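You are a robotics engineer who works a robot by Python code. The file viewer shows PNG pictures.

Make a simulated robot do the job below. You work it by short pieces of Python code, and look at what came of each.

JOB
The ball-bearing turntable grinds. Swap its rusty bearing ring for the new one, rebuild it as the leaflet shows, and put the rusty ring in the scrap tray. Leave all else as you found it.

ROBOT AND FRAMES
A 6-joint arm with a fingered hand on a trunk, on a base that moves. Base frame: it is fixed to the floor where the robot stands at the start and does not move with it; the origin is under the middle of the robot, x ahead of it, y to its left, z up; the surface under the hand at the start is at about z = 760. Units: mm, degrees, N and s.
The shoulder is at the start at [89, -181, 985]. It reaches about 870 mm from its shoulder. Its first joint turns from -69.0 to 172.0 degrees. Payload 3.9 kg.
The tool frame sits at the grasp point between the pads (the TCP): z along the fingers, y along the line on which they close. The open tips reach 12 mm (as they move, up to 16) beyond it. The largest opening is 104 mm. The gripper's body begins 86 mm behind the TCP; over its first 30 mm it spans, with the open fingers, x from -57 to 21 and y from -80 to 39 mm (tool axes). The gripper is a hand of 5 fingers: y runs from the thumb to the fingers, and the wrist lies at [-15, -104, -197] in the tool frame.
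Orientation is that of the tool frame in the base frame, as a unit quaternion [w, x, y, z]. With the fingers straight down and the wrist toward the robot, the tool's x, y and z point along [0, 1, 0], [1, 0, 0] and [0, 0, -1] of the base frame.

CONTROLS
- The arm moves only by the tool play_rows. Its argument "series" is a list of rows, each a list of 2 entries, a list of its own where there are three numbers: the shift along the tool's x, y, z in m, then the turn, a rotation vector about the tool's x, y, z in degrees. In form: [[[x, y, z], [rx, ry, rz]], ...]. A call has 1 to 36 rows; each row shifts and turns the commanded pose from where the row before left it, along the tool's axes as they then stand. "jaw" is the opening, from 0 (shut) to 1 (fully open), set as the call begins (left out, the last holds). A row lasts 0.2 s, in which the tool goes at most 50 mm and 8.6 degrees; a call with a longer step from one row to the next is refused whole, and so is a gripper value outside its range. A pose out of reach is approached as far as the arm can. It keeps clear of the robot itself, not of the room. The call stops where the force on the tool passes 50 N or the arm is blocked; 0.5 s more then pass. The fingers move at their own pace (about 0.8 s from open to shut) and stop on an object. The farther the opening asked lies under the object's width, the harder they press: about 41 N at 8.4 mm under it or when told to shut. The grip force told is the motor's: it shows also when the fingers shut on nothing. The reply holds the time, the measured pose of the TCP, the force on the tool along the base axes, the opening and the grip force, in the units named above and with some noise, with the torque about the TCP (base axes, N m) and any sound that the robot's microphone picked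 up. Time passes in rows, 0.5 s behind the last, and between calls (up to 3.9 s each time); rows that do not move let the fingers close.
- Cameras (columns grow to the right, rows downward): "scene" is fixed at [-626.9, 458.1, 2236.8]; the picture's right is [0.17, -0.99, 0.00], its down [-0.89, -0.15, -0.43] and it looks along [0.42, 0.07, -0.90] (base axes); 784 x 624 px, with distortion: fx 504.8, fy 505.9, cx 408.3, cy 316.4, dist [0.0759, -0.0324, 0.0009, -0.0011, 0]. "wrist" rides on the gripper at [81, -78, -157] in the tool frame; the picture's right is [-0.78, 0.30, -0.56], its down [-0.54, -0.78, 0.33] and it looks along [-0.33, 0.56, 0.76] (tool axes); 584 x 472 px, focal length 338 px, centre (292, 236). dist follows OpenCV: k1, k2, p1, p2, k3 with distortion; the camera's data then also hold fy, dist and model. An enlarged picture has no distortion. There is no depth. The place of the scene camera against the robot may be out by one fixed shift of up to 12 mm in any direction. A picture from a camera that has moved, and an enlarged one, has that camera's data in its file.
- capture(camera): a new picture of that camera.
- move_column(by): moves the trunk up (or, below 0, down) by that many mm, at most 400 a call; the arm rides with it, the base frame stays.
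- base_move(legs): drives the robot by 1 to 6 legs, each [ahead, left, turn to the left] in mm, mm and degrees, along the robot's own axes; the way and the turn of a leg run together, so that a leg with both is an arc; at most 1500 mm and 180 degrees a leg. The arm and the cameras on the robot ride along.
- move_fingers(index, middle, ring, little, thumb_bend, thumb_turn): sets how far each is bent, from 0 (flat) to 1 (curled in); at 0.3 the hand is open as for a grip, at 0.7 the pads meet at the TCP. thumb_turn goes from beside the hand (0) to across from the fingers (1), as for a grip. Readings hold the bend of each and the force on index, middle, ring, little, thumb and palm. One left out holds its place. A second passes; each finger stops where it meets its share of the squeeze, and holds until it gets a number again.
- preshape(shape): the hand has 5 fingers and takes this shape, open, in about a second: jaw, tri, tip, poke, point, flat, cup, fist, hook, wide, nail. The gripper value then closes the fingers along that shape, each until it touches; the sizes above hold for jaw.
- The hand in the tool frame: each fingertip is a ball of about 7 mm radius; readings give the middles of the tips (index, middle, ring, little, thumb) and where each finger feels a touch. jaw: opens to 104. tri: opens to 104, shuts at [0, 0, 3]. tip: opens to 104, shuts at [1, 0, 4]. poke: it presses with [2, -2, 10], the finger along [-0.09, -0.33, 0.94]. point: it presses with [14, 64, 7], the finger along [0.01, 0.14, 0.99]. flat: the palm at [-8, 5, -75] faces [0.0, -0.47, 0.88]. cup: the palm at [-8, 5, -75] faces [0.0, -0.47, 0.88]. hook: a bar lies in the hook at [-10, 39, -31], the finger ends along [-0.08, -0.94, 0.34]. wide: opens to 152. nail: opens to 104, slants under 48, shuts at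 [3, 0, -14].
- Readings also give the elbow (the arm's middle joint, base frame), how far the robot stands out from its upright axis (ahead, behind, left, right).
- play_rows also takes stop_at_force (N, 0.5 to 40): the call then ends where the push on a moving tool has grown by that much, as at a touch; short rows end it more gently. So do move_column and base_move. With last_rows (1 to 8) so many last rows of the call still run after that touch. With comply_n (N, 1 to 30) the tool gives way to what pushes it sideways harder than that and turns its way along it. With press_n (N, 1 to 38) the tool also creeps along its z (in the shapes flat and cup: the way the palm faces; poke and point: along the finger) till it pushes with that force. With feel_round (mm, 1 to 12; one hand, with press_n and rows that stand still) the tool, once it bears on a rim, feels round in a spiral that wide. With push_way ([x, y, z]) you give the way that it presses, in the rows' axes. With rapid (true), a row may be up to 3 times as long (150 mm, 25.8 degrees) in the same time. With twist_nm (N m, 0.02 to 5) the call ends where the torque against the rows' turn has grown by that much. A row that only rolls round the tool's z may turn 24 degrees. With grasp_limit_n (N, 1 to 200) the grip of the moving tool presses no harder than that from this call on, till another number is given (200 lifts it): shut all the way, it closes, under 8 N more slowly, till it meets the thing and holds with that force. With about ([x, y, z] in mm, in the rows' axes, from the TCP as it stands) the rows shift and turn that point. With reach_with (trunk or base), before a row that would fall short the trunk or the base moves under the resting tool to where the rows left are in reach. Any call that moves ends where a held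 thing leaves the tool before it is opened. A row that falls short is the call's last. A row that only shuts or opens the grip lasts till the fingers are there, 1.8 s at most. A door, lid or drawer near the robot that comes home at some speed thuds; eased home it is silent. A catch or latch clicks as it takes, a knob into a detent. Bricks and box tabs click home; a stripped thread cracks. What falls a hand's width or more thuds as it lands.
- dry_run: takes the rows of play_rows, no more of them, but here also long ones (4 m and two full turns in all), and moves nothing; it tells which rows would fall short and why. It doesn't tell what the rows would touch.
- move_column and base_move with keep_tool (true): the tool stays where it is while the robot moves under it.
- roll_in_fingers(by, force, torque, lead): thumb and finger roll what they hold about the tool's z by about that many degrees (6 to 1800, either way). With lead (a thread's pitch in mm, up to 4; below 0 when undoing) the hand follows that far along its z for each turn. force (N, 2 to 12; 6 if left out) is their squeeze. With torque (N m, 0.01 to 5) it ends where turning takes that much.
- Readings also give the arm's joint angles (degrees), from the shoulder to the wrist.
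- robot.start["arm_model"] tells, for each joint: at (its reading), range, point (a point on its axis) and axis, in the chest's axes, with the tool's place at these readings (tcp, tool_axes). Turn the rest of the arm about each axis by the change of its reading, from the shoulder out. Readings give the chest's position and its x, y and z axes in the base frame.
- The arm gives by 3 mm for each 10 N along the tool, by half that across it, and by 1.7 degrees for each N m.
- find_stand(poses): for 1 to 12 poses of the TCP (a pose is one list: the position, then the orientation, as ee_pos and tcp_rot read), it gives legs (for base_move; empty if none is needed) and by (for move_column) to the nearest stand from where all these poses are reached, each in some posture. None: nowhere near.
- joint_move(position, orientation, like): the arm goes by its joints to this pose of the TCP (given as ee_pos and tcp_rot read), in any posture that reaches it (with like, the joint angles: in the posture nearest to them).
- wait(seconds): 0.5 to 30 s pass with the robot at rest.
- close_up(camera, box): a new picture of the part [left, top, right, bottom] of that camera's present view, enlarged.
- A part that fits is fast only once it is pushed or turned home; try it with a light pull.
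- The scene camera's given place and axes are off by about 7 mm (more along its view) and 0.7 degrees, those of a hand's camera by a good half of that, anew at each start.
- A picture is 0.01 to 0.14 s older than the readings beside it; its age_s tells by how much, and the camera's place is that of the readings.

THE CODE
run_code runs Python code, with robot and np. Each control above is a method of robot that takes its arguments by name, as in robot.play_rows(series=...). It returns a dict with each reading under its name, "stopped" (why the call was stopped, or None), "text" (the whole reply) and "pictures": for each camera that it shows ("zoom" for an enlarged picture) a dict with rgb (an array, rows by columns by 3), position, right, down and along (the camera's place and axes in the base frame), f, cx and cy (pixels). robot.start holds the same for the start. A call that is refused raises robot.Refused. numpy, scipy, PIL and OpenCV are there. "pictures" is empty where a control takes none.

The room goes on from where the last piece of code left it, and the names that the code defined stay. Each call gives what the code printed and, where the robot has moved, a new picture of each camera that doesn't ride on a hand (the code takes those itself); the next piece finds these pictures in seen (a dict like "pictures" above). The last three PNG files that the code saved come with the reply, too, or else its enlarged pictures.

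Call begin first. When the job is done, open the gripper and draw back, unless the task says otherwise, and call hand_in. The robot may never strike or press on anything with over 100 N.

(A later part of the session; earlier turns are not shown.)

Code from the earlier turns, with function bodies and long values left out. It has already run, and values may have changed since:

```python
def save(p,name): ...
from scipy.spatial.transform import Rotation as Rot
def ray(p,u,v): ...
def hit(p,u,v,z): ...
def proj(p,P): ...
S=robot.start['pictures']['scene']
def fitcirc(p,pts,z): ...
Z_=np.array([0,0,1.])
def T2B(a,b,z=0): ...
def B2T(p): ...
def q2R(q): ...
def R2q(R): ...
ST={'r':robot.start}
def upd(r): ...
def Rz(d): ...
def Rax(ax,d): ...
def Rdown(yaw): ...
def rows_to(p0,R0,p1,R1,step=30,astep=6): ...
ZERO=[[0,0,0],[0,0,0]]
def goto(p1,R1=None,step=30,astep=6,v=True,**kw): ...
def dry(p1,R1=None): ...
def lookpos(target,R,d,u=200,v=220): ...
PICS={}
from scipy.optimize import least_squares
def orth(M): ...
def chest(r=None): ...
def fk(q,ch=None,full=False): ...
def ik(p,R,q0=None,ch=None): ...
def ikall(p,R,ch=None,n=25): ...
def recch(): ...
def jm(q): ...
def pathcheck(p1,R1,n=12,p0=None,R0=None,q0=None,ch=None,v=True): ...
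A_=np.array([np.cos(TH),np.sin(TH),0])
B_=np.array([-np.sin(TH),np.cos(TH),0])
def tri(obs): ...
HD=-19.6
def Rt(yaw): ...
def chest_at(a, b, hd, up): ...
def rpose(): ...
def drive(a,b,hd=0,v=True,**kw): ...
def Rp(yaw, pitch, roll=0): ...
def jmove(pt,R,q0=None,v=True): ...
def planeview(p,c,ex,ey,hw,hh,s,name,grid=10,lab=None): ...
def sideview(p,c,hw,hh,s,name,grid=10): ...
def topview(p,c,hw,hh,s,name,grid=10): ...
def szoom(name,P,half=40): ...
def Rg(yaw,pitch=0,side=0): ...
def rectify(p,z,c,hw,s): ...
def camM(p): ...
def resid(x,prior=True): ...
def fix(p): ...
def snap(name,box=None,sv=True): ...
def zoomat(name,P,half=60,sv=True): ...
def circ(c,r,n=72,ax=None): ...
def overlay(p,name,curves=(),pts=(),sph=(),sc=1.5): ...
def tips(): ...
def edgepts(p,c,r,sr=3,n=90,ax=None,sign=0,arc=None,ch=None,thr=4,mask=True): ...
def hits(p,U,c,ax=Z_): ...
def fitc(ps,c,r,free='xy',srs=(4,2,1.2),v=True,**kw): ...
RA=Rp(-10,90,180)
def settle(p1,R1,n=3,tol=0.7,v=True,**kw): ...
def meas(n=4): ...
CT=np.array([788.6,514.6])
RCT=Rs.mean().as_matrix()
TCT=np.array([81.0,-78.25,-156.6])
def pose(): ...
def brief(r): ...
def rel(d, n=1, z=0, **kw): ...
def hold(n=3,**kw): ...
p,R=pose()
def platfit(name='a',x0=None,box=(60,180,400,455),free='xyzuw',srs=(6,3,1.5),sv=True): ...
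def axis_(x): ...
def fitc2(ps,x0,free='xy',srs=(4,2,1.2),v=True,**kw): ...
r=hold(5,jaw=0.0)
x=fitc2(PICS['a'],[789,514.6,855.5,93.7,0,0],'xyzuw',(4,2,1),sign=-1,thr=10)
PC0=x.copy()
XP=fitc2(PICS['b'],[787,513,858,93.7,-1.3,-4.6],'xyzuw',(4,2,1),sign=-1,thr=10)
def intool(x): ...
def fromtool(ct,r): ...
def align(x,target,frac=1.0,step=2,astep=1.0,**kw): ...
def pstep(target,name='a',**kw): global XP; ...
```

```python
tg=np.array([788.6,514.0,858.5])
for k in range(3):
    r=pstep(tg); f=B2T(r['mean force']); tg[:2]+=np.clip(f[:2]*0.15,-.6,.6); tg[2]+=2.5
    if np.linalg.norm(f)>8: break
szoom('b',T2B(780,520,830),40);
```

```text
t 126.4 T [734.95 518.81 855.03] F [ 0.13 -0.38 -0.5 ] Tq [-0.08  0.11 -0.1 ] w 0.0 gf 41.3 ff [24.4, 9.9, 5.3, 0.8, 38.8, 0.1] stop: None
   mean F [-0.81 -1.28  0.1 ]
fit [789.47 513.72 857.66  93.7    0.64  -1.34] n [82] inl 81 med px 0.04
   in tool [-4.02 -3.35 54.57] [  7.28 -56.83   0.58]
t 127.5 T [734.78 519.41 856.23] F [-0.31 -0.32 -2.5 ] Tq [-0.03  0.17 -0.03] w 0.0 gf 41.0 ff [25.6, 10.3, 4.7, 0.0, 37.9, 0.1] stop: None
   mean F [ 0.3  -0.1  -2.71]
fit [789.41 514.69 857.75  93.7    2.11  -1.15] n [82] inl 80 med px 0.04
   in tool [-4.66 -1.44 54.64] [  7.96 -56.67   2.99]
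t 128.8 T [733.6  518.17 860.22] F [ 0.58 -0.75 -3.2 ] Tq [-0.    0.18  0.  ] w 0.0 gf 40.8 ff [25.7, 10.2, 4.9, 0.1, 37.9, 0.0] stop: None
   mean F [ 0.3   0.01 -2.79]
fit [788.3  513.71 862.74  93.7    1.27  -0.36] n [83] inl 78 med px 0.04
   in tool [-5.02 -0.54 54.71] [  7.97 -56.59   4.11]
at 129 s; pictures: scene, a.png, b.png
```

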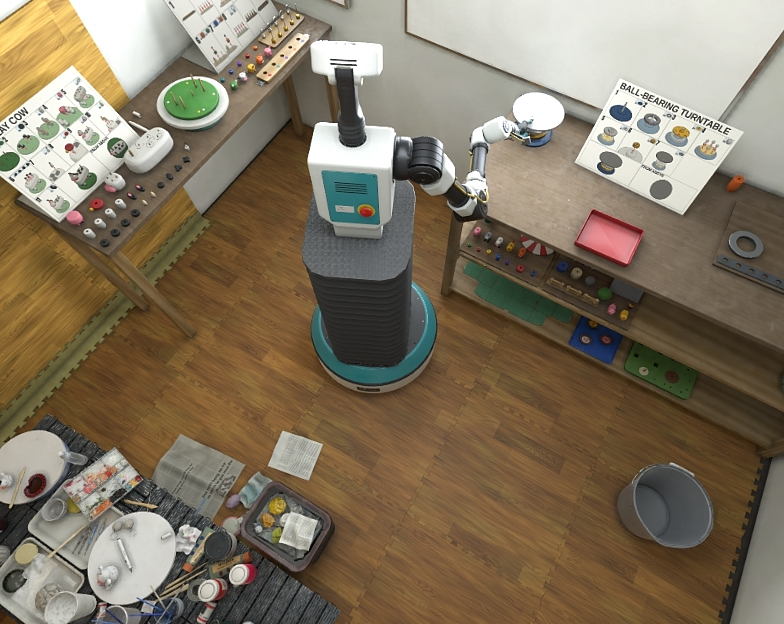

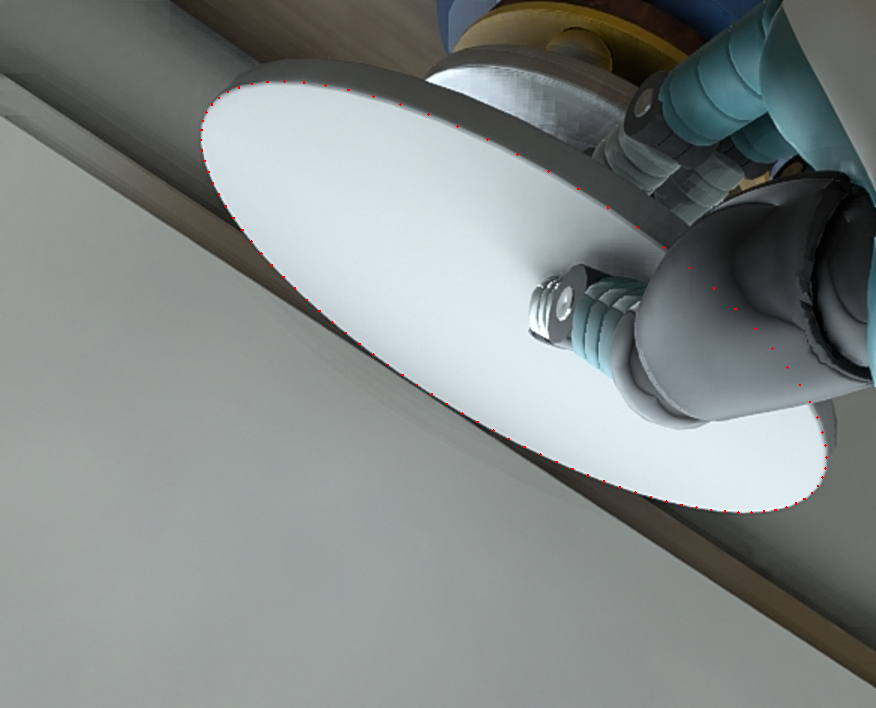

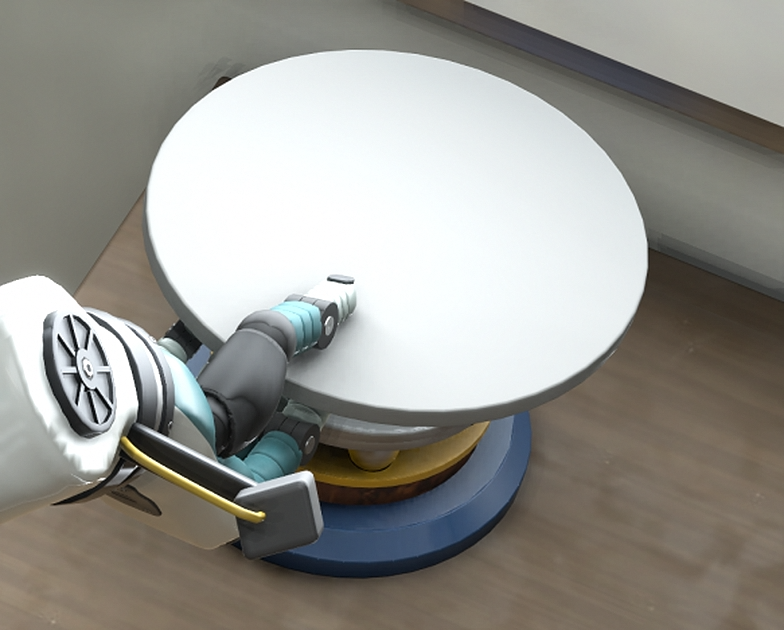

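```python
for z in (867,873,880,888,898,912):
    r=pstep([788.6,514.0,z],step=3); f=B2T(r['mean force'])
    if np.linalg.norm(f-[0,0,-2.8])>2.5: break
szoom('b',T2B(780,520,850),45);
```

```text
t 129.9 T [734.4  518.23 862.76] F [ 0.02 -0.95 -2.8 ] Tq [ 0.05  0.18 -0.01] w 0.0 gf 40.5 ff [25.5, 10.3, 5.0, 0.3, 38.3, 0.0] stop: None
   mean F [-0.14 -0.19 -2.42]
fit [789.06 513.88 866.27  93.7    0.36   0.27] n [83] inl 78 med px 0.09
   in tool [-5.19 -0.23 54.7 ] [  7.83 -56.58   4.52]
t 131.2 T [733.46 519.71 870.7 ] F [-0.77  0.68 -2.9 ] Tq [-0.03  0.17 -0.02] w 0.0 gf 41.1 ff [25.5, 10.3, 5.0, 0.5, 38.2, 0.0] stop: None
   mean F [-0.11  0.08 -2.58]
fit [788.05 515.32 874.56  93.7    0.03   0.09] n [83] inl 78 med px 0.04
   in tool [-5.22 -0.17 54.65] [  7.84 -56.57   4.65]
t 132.3 T [735.08 517.81 876.54] F [-0.06 -0.13 -2.8 ] Tq [0.02 0.19 0.  ] w 0.0 gf 41.0 ff [25.9, 10.2, 5.4, 0.4, 39.2, 0.1] stop: None
   mean F [-0.13 -0.14 -2.73]
fit [789.64 513.63 880.51  93.7    0.06   0.39] n [83] inl 79 med px 0.05
   in tool [-5.46 -0.23 54.59] [  7.33 -56.64   4.69]
t 133.6 T [733.37 518.86 883.32] F [ 0.13 -0.06 -3.3 ] Tq [-0.    0.16  0.  ] w 0.0 gf 41.0 ff [26.0, 10.4, 5.6, 0.4, 39.1, 0.1] stop: None
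   mean F [ 0.15 -0.22 -2.51]
fit [787.93 514.65 887.29  93.7    0.06   0.06] n [83] inl 78 med px 0.05
   in tool [-5.45 -0.13 54.59] [  7.28 -56.63   4.81]
t 135.1 T [734.03 517.54 893.14] F [-0.3   0.53 -2.4 ] Tq [0.02 0.19 0.01] w 0.0 gf 40.9 ff [26.3, 9.2, 5.9, 0.2, 38.8, 0.0] stop: None
   mean F [-0.33  0.1  -2.83]
fit [788.75 513.39 896.98  93.7    0.09   0.33] n [82] inl 78 med px 0.05
   in tool [-5.5  -0.   54.73] [  7.06 -56.66   4.79]
t 136.8 T [733.61 517.5  908.11] F [ 0.04 -0.41 -4.4 ] Tq [ 0.    0.17 -0.02] w 0.0 gf 41.4 ff [26.4, 9.2, 5.8, 0.2, 38.8, 0.0] stop: None
   mean F [ 0.36  0.47 -2.88]
fit [788.4  513.37 911.89  93.7    0.11   0.04] n [82] inl 79 med px 0.03
   in tool [-5.59  0.07 54.79] [  6.99 -56.67   4.84]
at 137 s; pictures: scene, a.png, b.png
```

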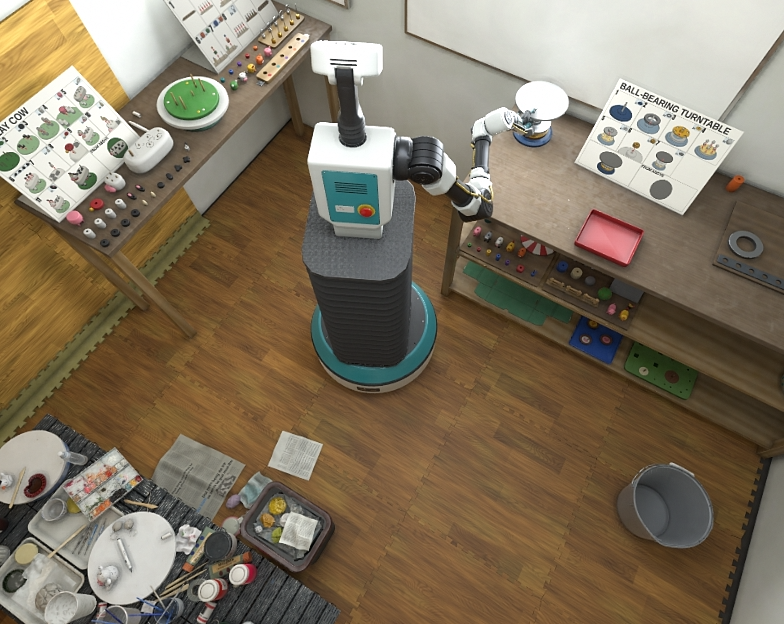

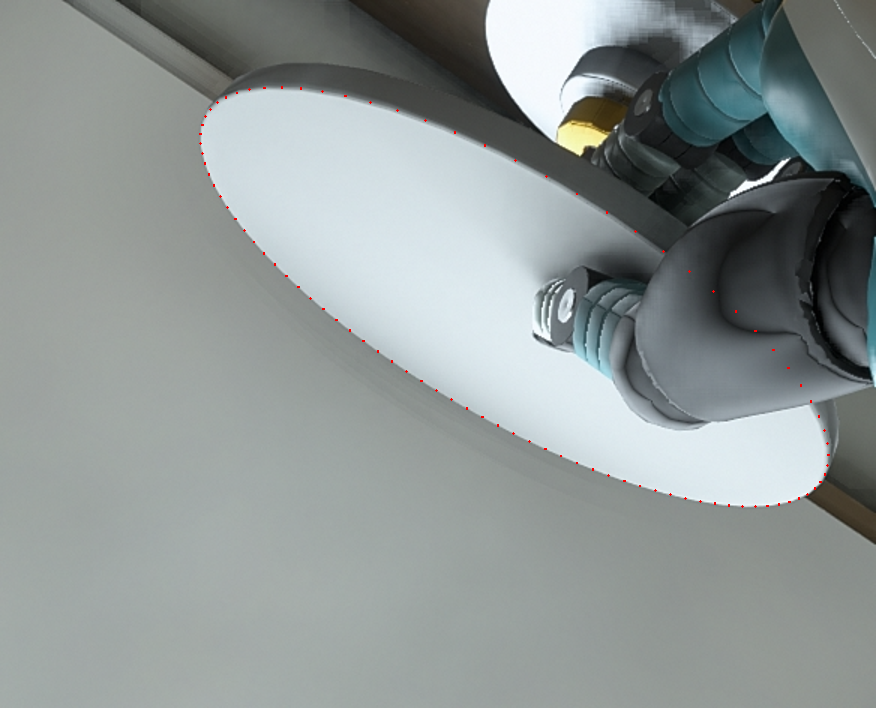

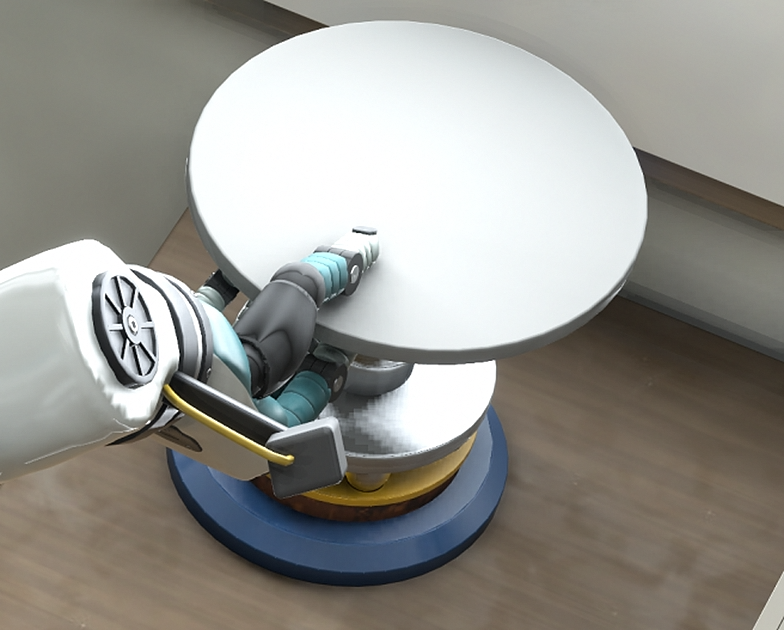

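```python
for n,(u,v,z) in dict(news=(322,445,0),news2=(310,478,0),tray=(333,518,60),bucket=(618,505,250),cowleg=(343,153,0),cowtab=(332,27,760),cowtab2=(110,255,760)).items(): print(n,B2T(hit(S,u,v,z)))
print(rpose())
p0,R0=pose(); PLAT_R=R0.copy()
for back in (100,150):
  for dz in (0,-115):
    q,e=ik(p0-RA[:,2]*back+Z_*dz,R0); print(back,dz,q.round(),e,B2T(fk(q,None,True)[2][2]))
```

```text
news [-538.05  766.7     0.  ]
news2 [-675.69  734.92    0.  ]
tray [-757.95  555.92   60.  ]
bucket [-207.99 -354.3   250.  ]
cowleg [ 906.17 1574.65    0.  ]
cowtab [ 915.71 1528.02  760.  ]
cowtab2 [-420.74 1548.77  760.  ]
(np.float64(-2.787667363406437), np.float64(791.846474331149), 24.900000000000002)
100 0 [  -4.   32.    0.  110.  -15.  -63. -130.] 2.581986092330142e-13 [163.4  474.43 924.35]
100 -115 [  -4.   23.    0.   89.  -29.  -44. -123.] 3.68076842264066e-13 [141.82 517.79 899.49]
150 0 [ -12.   31.    0.  118.  -19.  -66. -127.] 1.134814848312152e-13 [124.56 463.17 924.15]
150 -115 [ -12.   21.    0.   97.  -33.  -46. -120.] 9.20094770843518e-13 [ 98.32 508.8  899.4 ]
at 137 s; pictures: none, as the robot has not moved
```

```python
ct=intool(XP)
goto(p0-RA[:,2]*130+Z_*5,R0,step=15)
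XP=fromtool(ct,93.7); a0,b0,h0=rpose(); d=Rz(10)@np.array([XP[0]-a0,XP[1]-b0,0]); print(d)
drive(a0,b0,h0+10); drive(-120,390-d[1],h0+10); r=drive(404-d[0],390-d[1],h0+10)
XP=platfit('a',fromtool(ct,93.7)); print(intool(XP))
p=snap('c'); topview(p,T2B(400,390,760),200,150,2.5,'b');
```

```text
t 139.1 T [603.74 539.2  914.54] F [-1.   -0.78 -3.3 ] Tq [0.06 0.16 0.04] w 0.0 gf 41.0 ff [27.0, 9.3, 5.9, 0.3, 39.5, 0.0] stop: None
[ 695.85 -138.05    0.  ]
robot [ -5.97 794.53  35.1 ] tcpT [641.51 651.55 915.5 ] stop None t 140.1
robot [-121.41  521.91   34.9 ] tcpT [525.72 381.99 916.2 ] stop None t 143.0
robot [-290.63  529.7    35.4 ] tcpT [355.34 389.47 916.6 ] stop None t 145.0
fit [409.65 392.89 919.1   93.7    1.4    0.02] n [75] inl 75 med px 0.07
(array([-6.01,  0.99, 55.75]), array([ 0.12, -0.99,  0.11]))
at 145 s; pictures: scene, a.png, c.png, b.png
```

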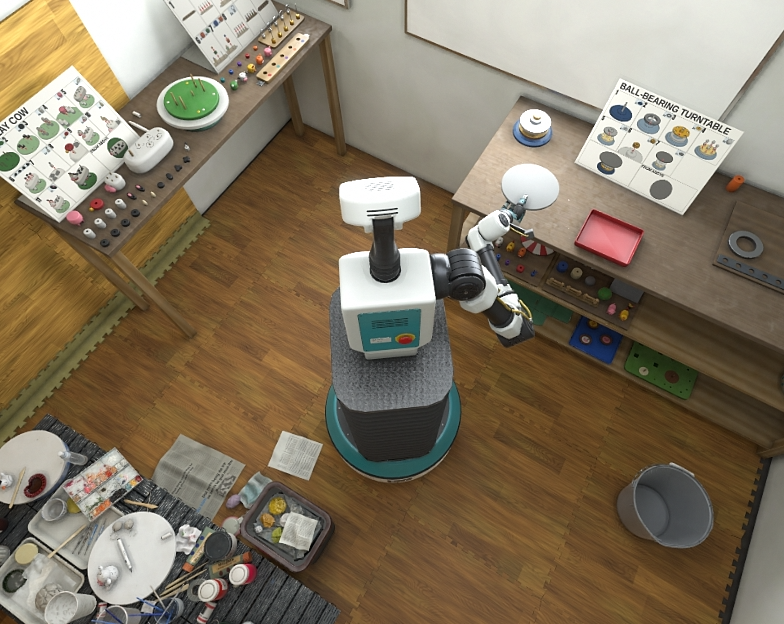

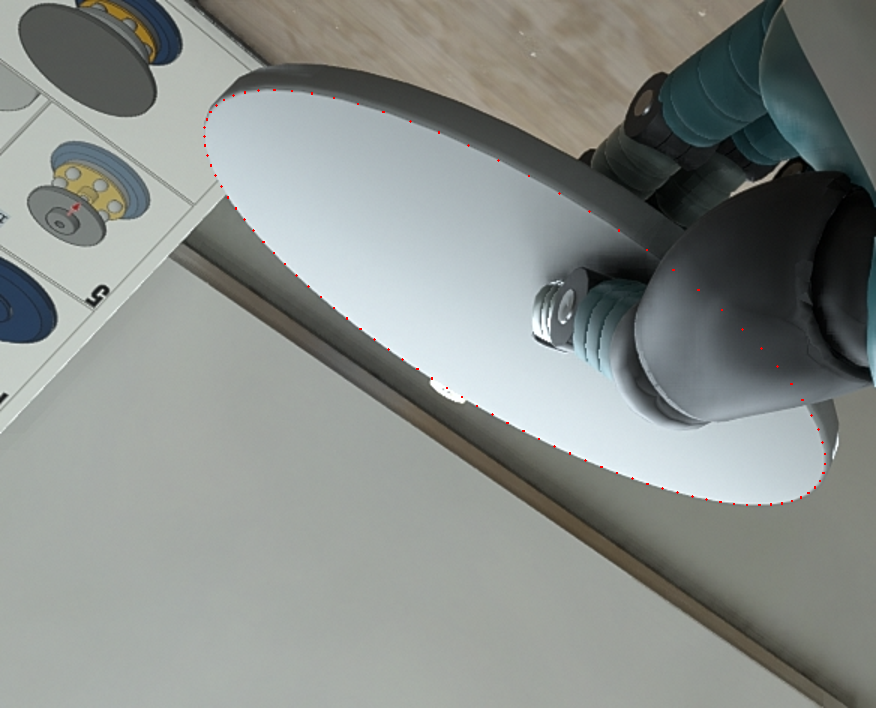

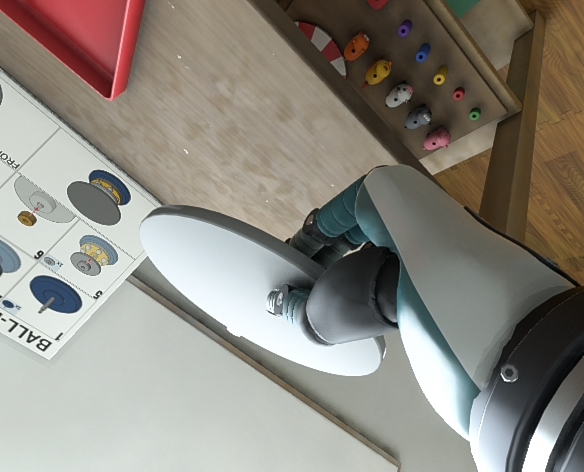

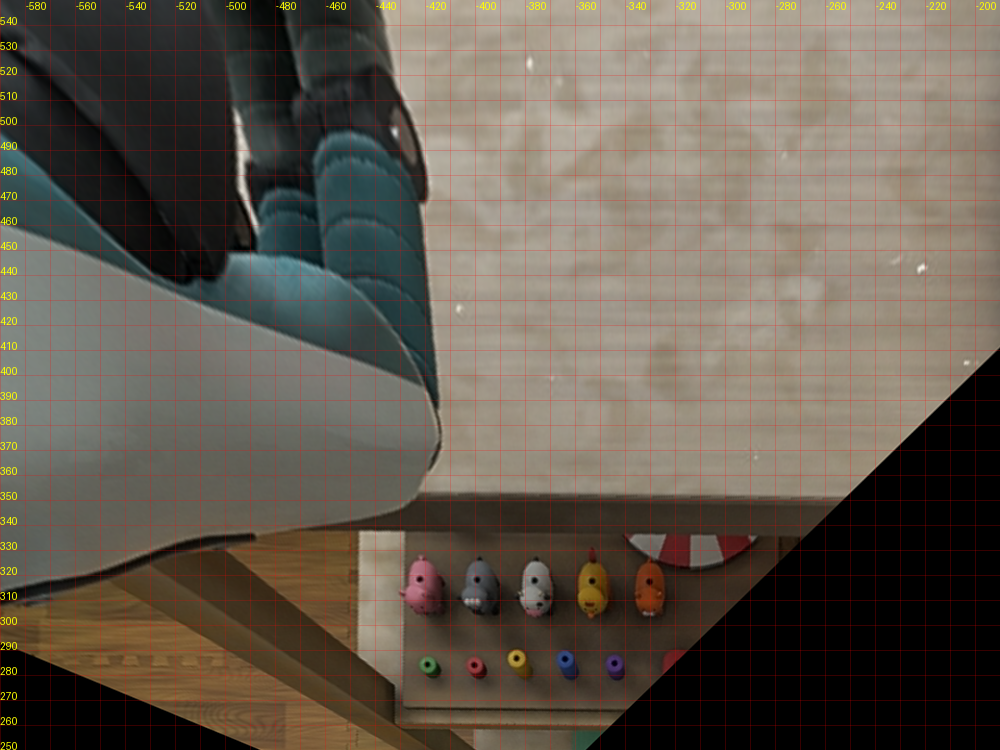

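```python
pstep([393,392,850],step=12); pstep([393,392,808],step=8)
r=rel((0,0,-14),14,0,stop_at_force=2.0)
ct=intool(XP); XP=platfit('a',fromtool(ct,93.7)); print(r['text'])
szoom('b',T2B(390,390,790),45);
```

```text
t 147.5 T [337.22 387.82 845.32] F [ 0.27 -1.07 -1.9 ] Tq [-0.02  0.18 -0.03] w 0.0 gf 41.2 ff [27.1, 9.0, 5.1, 1.4, 39.7, 0.1] stop: None
   mean F [ 0.19  0.3  -2.76]
fit [392.77 393.72 849.38  93.7    0.22   0.06] n [82] inl 82 med px 0.17
   in tool [-5.97  1.15 55.67] [  6.95 -56.53   6.31]
t 149.6 T [338.32 386.88 801.7 ] F [ 0.22 -0.03 -3.  ] Tq [-0.05  0.14  0.02] w 0.0 gf 40.8 ff [27.2, 8.2, 4.8, 0.9, 38.0, 0.1] stop: None
   mean F [ 0.2  -0.07 -2.81]
fit [393.9  392.97 805.51  93.7    0.38  -0.7 ] n [82] inl 82 med px 0.04
   in tool [-6.19  1.37 55.68] [  7.62 -56.42   6.46]
t 152.4 T [340.03 385.74 794.53] F [-0.87 -0.52 -2.  ] Tq [-0.02  0.09 -0.02] w 0.0 gf 41.3 ff [26.3, 7.5, 4.4, 1.1, 38.4, 0.1] stop: stopped in row 11: the force on the tool changed by as much as was asked; the commanded pose now lies on the row's line, as far along as the tool got
fit [396.65 392.2  800.91  93.7   -3.29  -0.66] n [33] inl 12 med px 1.36
time: 152.4
ee_pos: [451.4, 250.2, 794.7]
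tcp_rot: [-0.391, 0.418, -0.521, 0.633]
ft_force: [-1.0, -0.2, -2.0]
ft_torque: [0.01, 0.09, -0.02]
grip_width: 0.0
gripper_force: 41.3
shape: jaw
bend: [0.69, 0.7, 0.71, 0.72, 0.7, 1.0]
finger forces: [26.3, 7.5, 4.4, 1.1, 38.4, 0.1]
fingertips: [[5.6, 8.1, 4.4], [-12.5, 6.4, 3.2], [-27.5, 5.5, 0.4], [-43.7, 1.9, -13.3], [-0.1, -8.0, 3.6]]
touch: [[6.5, 5.3, 4.4], [-11.2, 3.2, 4.1], [-28.0, 1.1, 1.1], [-42.1, -3.1, -12.6], [-1.0, -4.6, 2.3]]
joint angles: [-11.5, 20.9, 0.0, 96.4, -34.8, -45.1, -117.9]
elbow: [-38.5, 298.8, 898.7]
joints allow a turn about the tool's z of: [30.0, -160.0]
trunk travel left (down, up): [-313.0, 145.0]
robot x, y, heading: [-96.0, 596.4, 15.8]
stands out: [461.0, 305.0, 284.0, 497.0]
chest position: [-109.2, 585.2, 1208.1]
chest axes: [[0.9614, 0.2692, -0.0565], [-0.2695, 0.963, 0.003], [0.0552, 0.0123, 0.9984]]
stopped in row 11: the force on the tool changed by as much as was asked; the commanded pose now lies on the row's line, as far along as the tool got
at 152 s; pictures: scene, a.png, b.png
```

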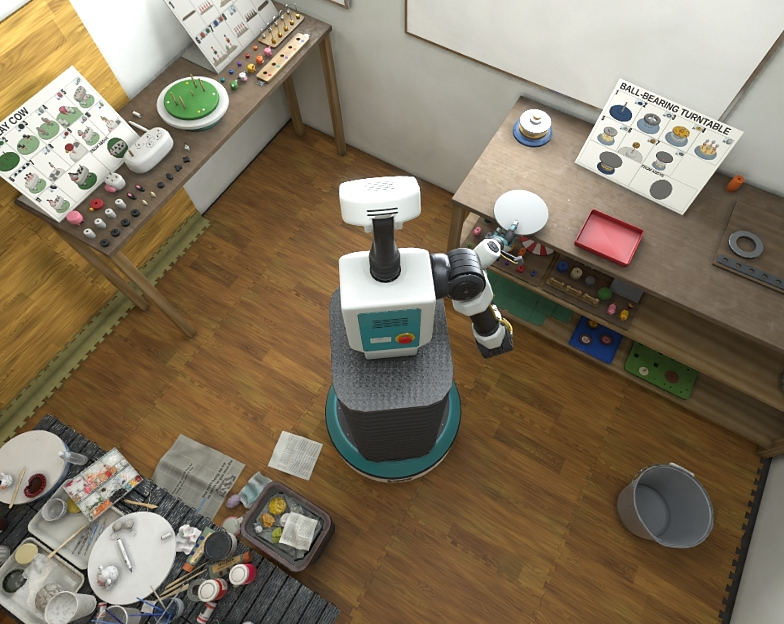

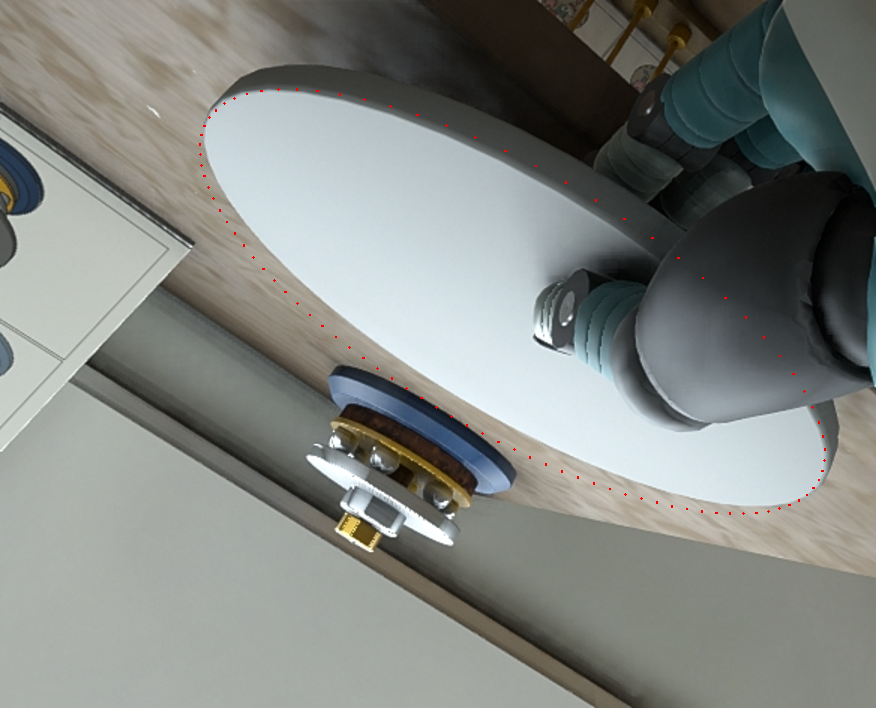

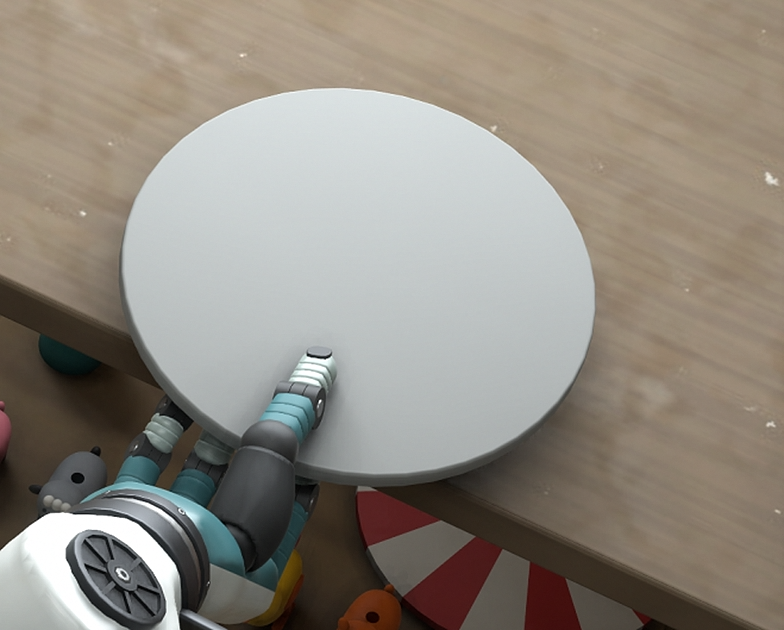

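```python
XP=platfit('a',[395,392,798.5,93.7,0,-.5],srs=(5,3,1.5))
PLAT_TOOL=pose(); PLAT_ROBOT=rpose(); PLAT_Q=ST['r']['joint angles']
r=hold(5,jaw=0.22)
XP=platfit('a',XP)
r=rel((-70,0,0),14,1,stop_at_force=3)
XP=platfit('a',XP,box=(30,150,400,449)); PLAT_X=XP.copy()
zoomat('tt',T2B(*CT,815),55); sideview(PICS['tt'],T2B(*CT,815),80,50,6,'b');
```

```text
fit [395.57 391.78 799.03  93.7   -0.17  -0.09] n [82] inl 81 med px 0.2
t 154.1 T [339.   383.19 794.11] F [-0.5  -0.39  0.1 ] Tq [0.01 0.01 0.  ] w 22.8 gf 0.0 ff [0.1, 0.0, 0.0, 0.0, 0.0, 0.0] stop: None
fit [395.09 390.18 798.52  93.7    0.06   0.01] n [81] inl 81 med px 0.13
t 157.9 T [269.03 385.45 795.02] F [-0.76  0.05  1.  ] Tq [-0.   -0.02  0.02] w 22.8 gf 0.1 ff [0.0, 0.1, 0.0, 0.0, 0.0, 0.0] stop: None
fit [395.58 391.82 798.85  93.7    0.01   0.04] n [75] inl 75 med px 0.01
at 158 s; pictures: scene, a.png, tt.png, b.png
```

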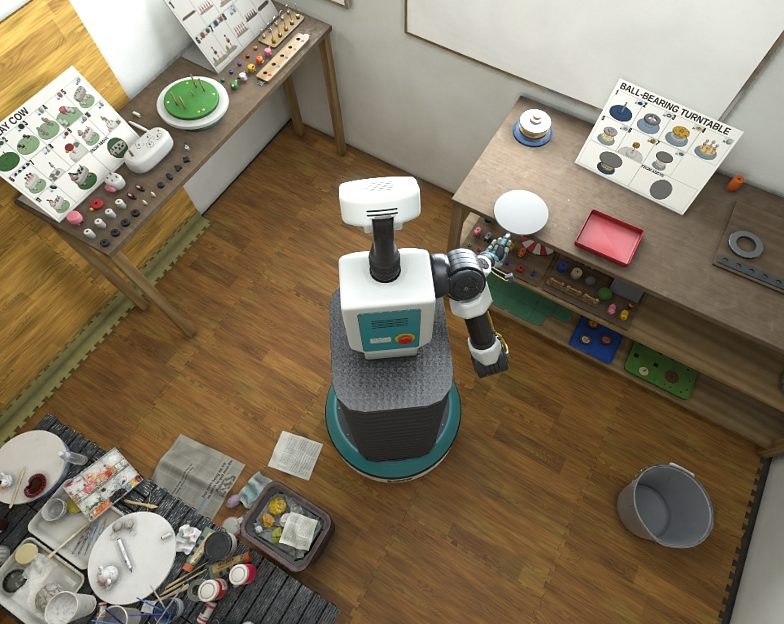

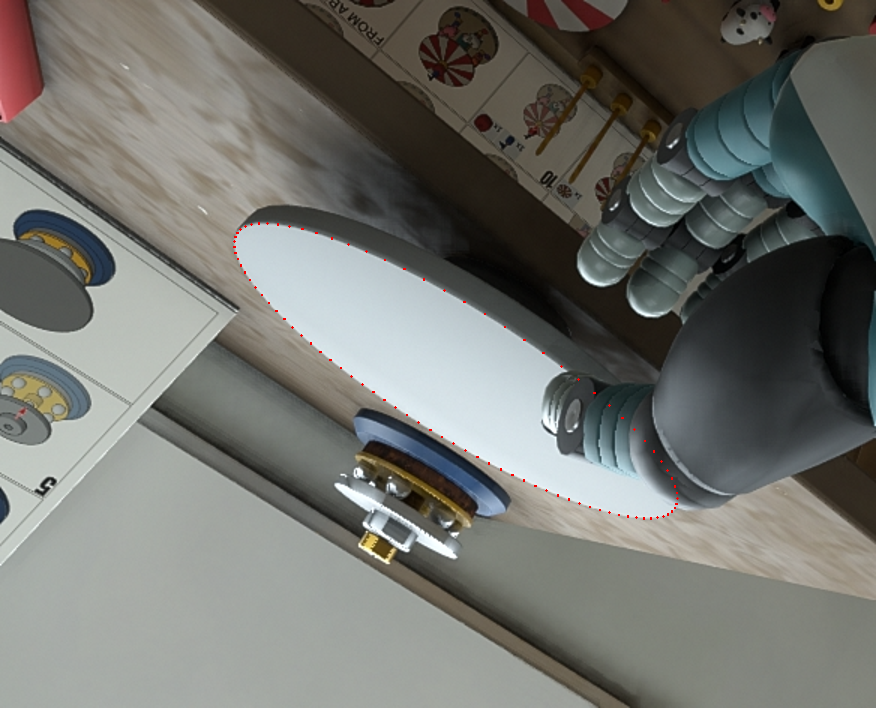

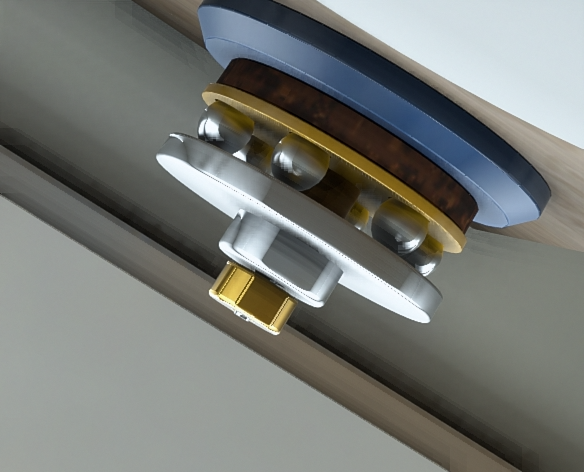

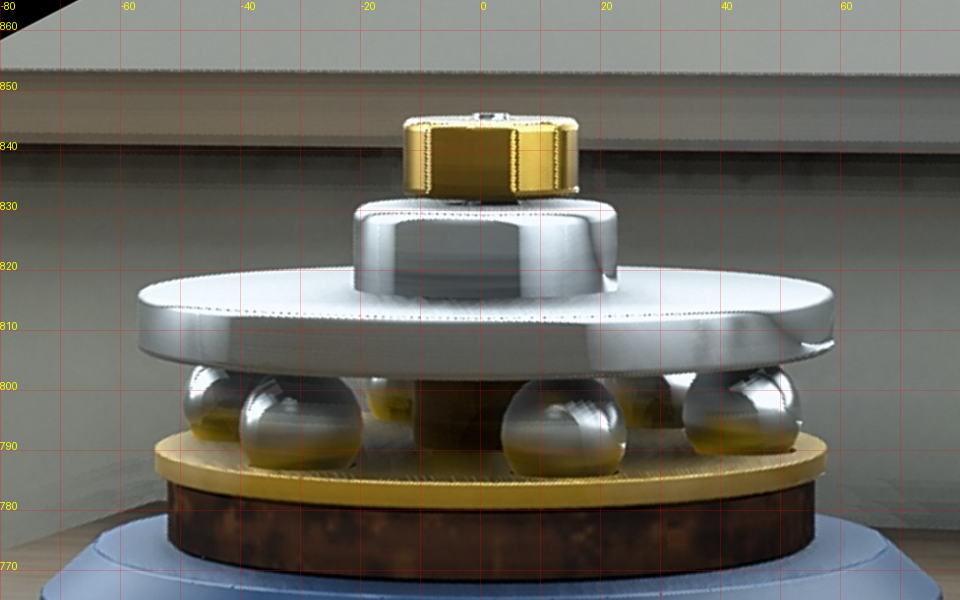

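```python
p0,R0=pose()
pt=p0+Z_*140+A_*10
print(pathcheck(pt,R0)); goto(pt,R0)
# neutral pose in robot axes
def robotframe(x,y,z):
    a0,b0,h0=rpose(); return T2B(a0,b0)+Rz(HD+h0)@np.array([x,y,z])
pt=robotframe(560,-300,960); R=Rt(rpose()[2]-25); print(B2T(pt))
jmove(pt,R,[22,15,0,115,3,-100,20])
r=upd(robot.preshape(shape='tip'))
drive(-20,620,30); drive(40,620,30)
p=snap('a'); print(ST['r']['elbow'],ST['r']['stands out'])
```

```text
path err 0.0 margin 14.4 q [ -20.5    29.92    0.    129.55  -24.01  -70.29 -124.84]
(2.1678185901327766e-11, 14.447216729115809, array([ -20.5 ,   29.92,    0.  ,  129.55,  -24.01,  -70.29, -124.84]))
t 159.4 T [279.68 384.91 933.35] F [0.75 0.58 0.1 ] Tq [-0.03  0.01 -0.02] w 22.8 gf 0.1 ff [0.0, 0.0, 0.0, 0.1, 0.1, 0.0] stop: None
[339.76 609.5  960.  ]
t 163.9 T [339.41 609.78 959.62] F [-0.19 -0.07 -0.5 ] Tq [-0.02 -0.02  0.01] w 22.8 gf 0.1 ff [0.0, 0.0, 0.0, 0.0, 0.1, 0.1] stop: None
[37.5, 4.2, 0.0, 101.6, -10.6, -101.2, 18.1]
robot [-21.63 617.    30.1 ] tcpT [613.21 643.06 959.  ] stop None t 168.3
robot [ 40.34 621.55  29.8 ] tcpT [674.85 644.95 960.3 ] stop None t 170.0
[514.3, 413.5, 951.5] [624.0, 322.0, 284.0, 362.0]
at 170 s; pictures: scene, a.png
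```

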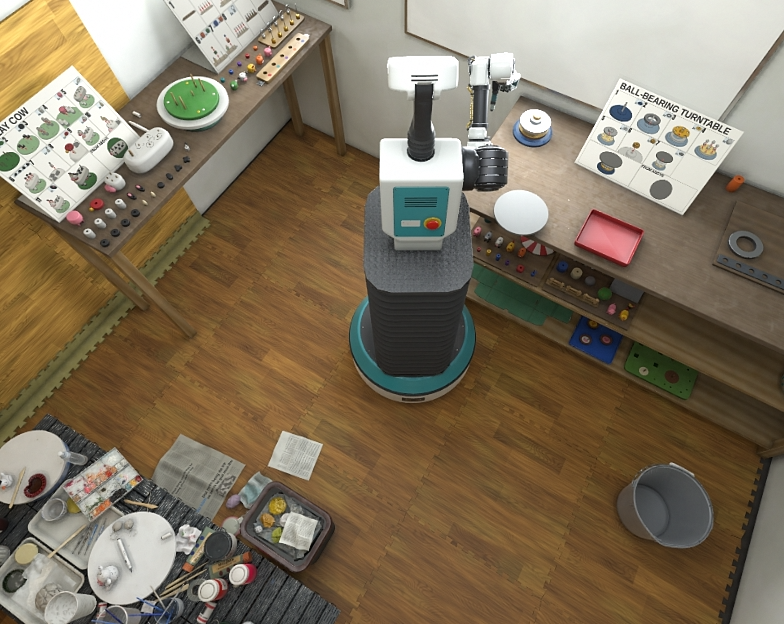

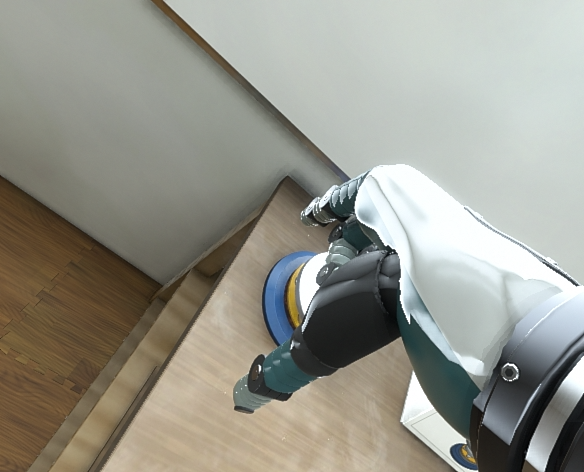

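```python
def go(pt,R,**kw):
    P=T2B(*pt); w,m,q=pathcheck(P,R,v=False)
    if w>1 or m<2: raise RuntimeError('path %s %s %s'%(w,m,q))
    return goto(P,R,**kw)
go((760,470,900),Rt(0)); zoomat('n1',T2B(*CT,835),70); print(ST['r']['joint angles'])
go((770,470,900),Rt(50)); zoomat('n2',T2B(*CT,835),70); print(ST['r']['joint angles'])
go((760,510,900),Rt(-35)); zoomat('n3',T2B(*CT,835),70); print(ST['r']['joint angles'])
```

```text
t 171.9 T [760.   473.11 897.91] F [-0.57  0.11  0.  ] Tq [-0.03 -0.02 -0.03] w 103.9 gf 0.0 ff [0.1, 0.1, 0.0, 0.0, 0.0, 0.1] stop: None
  !! off by [ 1.05  2.93 -2.09] 0.3 | ["joints allow a turn about the tool's z of: [100.0, -90.0]", 'trunk travel left (down, up): [-313.0, 145.0]']
[29.4, 34.3, 0.0, 88.9, 16.6, -82.2, 26.6]
t 174.1 T [769.22 467.59 900.27] F [-0.83  0.55  0.  ] Tq [ 0.02 -0.    0.03] w 103.9 gf 0.0 ff [0.1, 0.0, 0.0, 0.0, 0.0, 0.0] stop: None
[37.0, 43.5, 0.0, 75.2, 56.4, -79.8, -28.7]
t 177.5 T [760.31 508.76 901.27] F [ 0.57 -0.11  0.2 ] Tq [-0.02 -0.01  0.01] w 103.9 gf 0.0 ff [0.0, 0.0, 0.0, 0.0, 0.1, 0.0] stop: None
[40.4, 17.8, 0.0, 76.4, -16.5, -93.4, 52.8]
at 178 s; pictures: scene, n1.png, n2.png, n3.png
```

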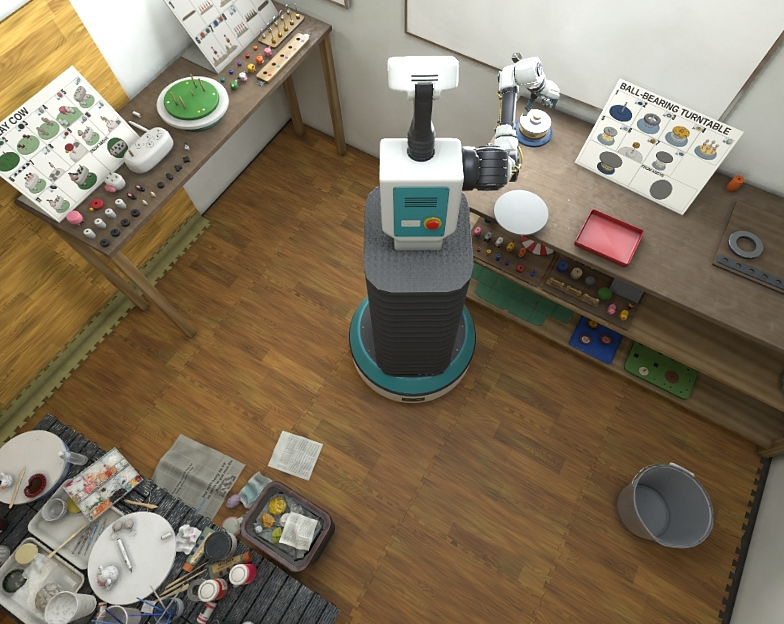

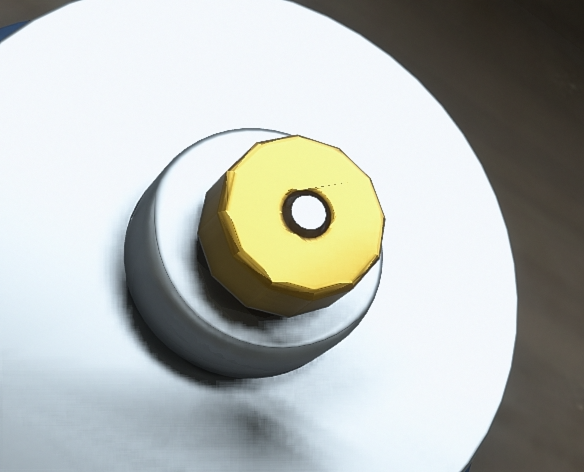

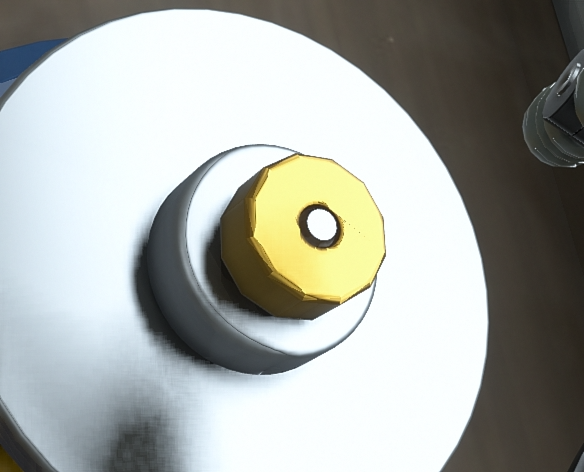

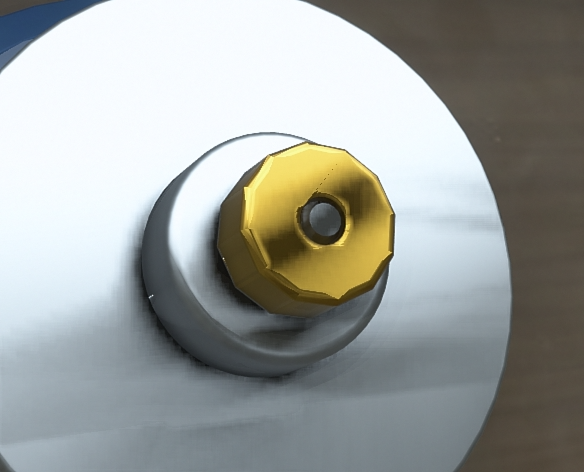

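```python
Xp,e=tri([('n1',308.5,212.5),('n2',321.5,224.5),('n3',324,217)]); print(B2T(Xp),e)
for n,u,v in [('n1',308.5,212.5),('n2',321.5,224.5),('n3',324,217)]: print(B2T(hit(PICS[n],u,v,846.5)))
topview(PICS['n1'],Xp-Z_*1,30,30,12,'a',5)
R=Rt(0); go((*B2T(Xp)[:2],880),R,jaw=0.45); r=hold(3); print(r['fingertips'])
p=zoomat('n4',Xp,70); overlay(p,'b',pts=[Xp,pose()[0]-Z_*(pose()[0][2]-Xp[2])],sph=[(t,7) for t in tips()[[0,4]]])
```

```text
[789.13 514.63 845.22] [1.6, 0.6, 1.3]
[788.12 516.46 846.5 ]
[787.91 513.69 846.5 ]
[789.35 513.91 846.5 ]
t 179.2 T [787.7  515.93 878.73] F [ 0.37  0.45 -0.2 ] Tq [ 0.02  0.01 -0.01] w 46.9 gf 0.2 ff [0.0, 0.1, 0.0, 0.0, 0.0, 0.0] stop: None
t 179.9 T [787.91 515.86 878.55] F [-0.11  0.6   1.3 ] Tq [ 0.   -0.01  0.02] w 46.9 gf 0.0 ff [0.0, 0.1, 0.1, 0.0, 0.0, 0.0] stop: None
[[0.0, 30.2, 3.7], [-9.0, -4.6, -47.0], [-25.3, -8.0, -56.0], [-36.3, -9.2, -61.6], [-0.1, -31.5, 3.1]]
at 180 s; pictures: scene, a.png, n4.png, b.png
```

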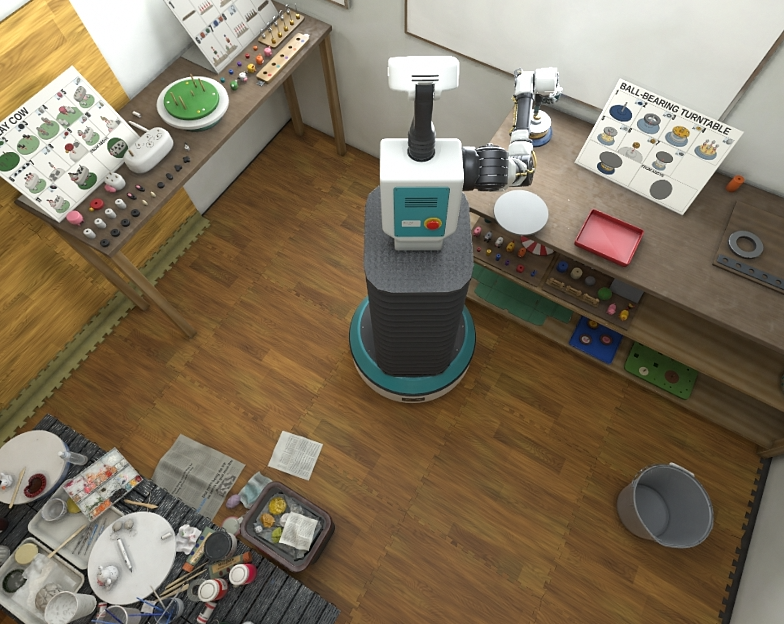

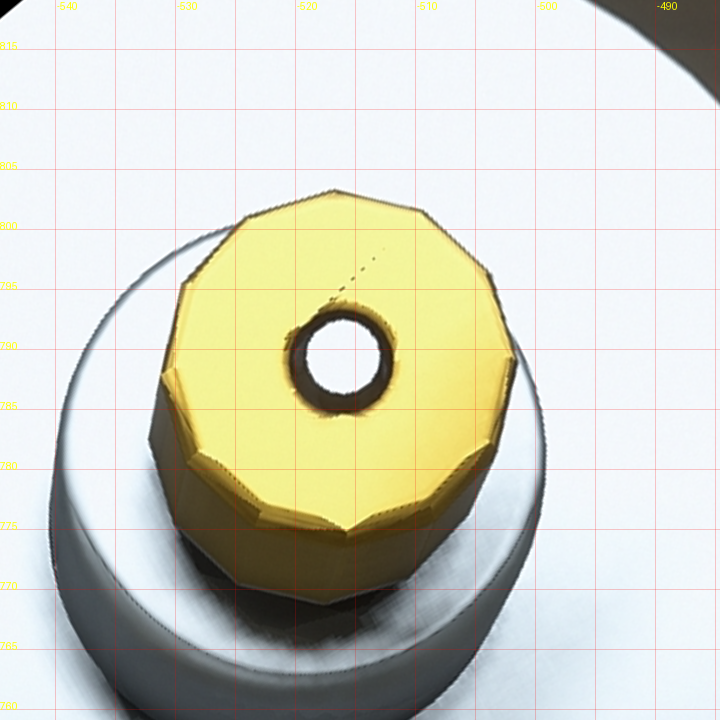

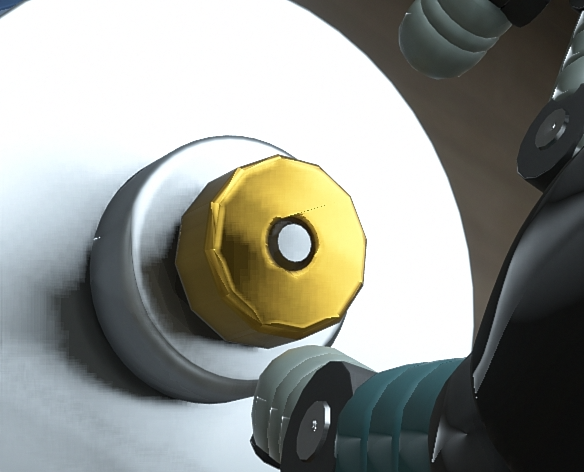

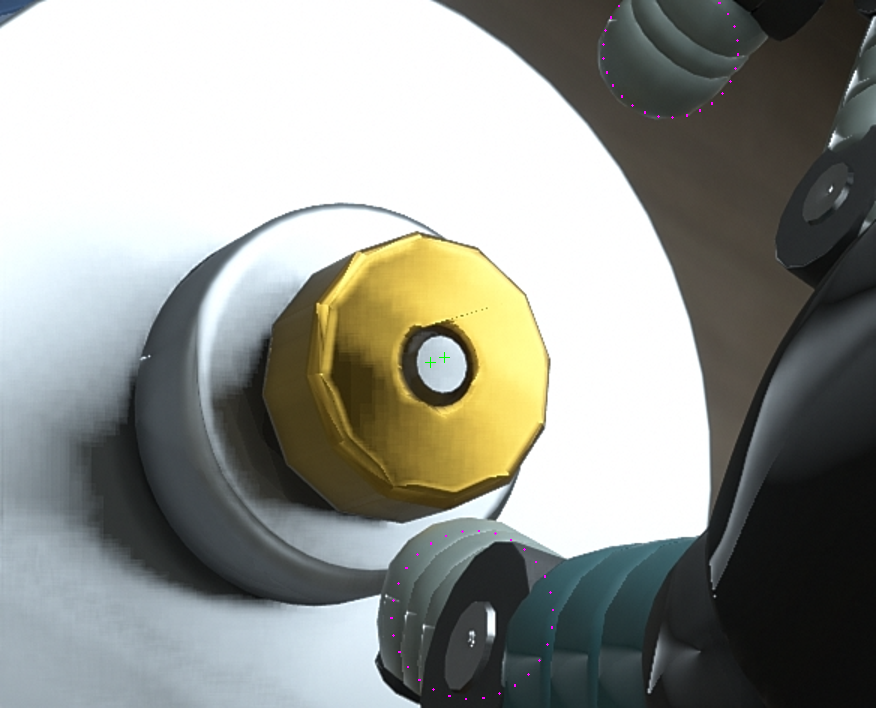

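```python
POST=np.array([788.6,514.8,845.5])
R=Rt(17); go((POST[0],POST[1],865),R,v=False)
p=zoomat('n4',T2B(*POST),70); overlay(p,'a',pts=[T2B(*POST),pose()[0]-Z_*(pose()[0][2]-POST[2])])
go((POST[0],POST[1],844.5),R,step=4,stop_at_force=4)
r=hold(5,jaw=0.0,grasp_limit_n=12); print(r['fingertips'],r.get('touch'))
p=zoomat('n5',T2B(*POST),70)
```

```text
t 182.5 T [788.3  513.05 845.05] F [-0.77 -0.81 -1.5 ] Tq [-0.03 -0.    0.03] w 46.9 gf 0.1 ff [0.0, 0.0, 0.0, 0.0, 0.1, 0.1] stop: None
t 185.0 T [788.62 513.   844.97] F [ 0.35 -0.09 -0.6 ] Tq [-0.02 -0.01 -0.02] w 26.7 gf 11.9 ff [10.1, 0.0, 0.0, 0.0, 9.5, 0.0] stop: None
[[1.0, 18.8, 3.8], [-8.4, -3.3, -58.7], [-24.6, -6.3, -64.1], [-36.4, -7.2, -69.9], [0.7, -19.1, 2.4]] [[0.7, 14.6, 4.3], None, None, None, [1.4, -13.0, 1.0]]
at 185 s; pictures: scene, n4.png, a.png, n5.png
```

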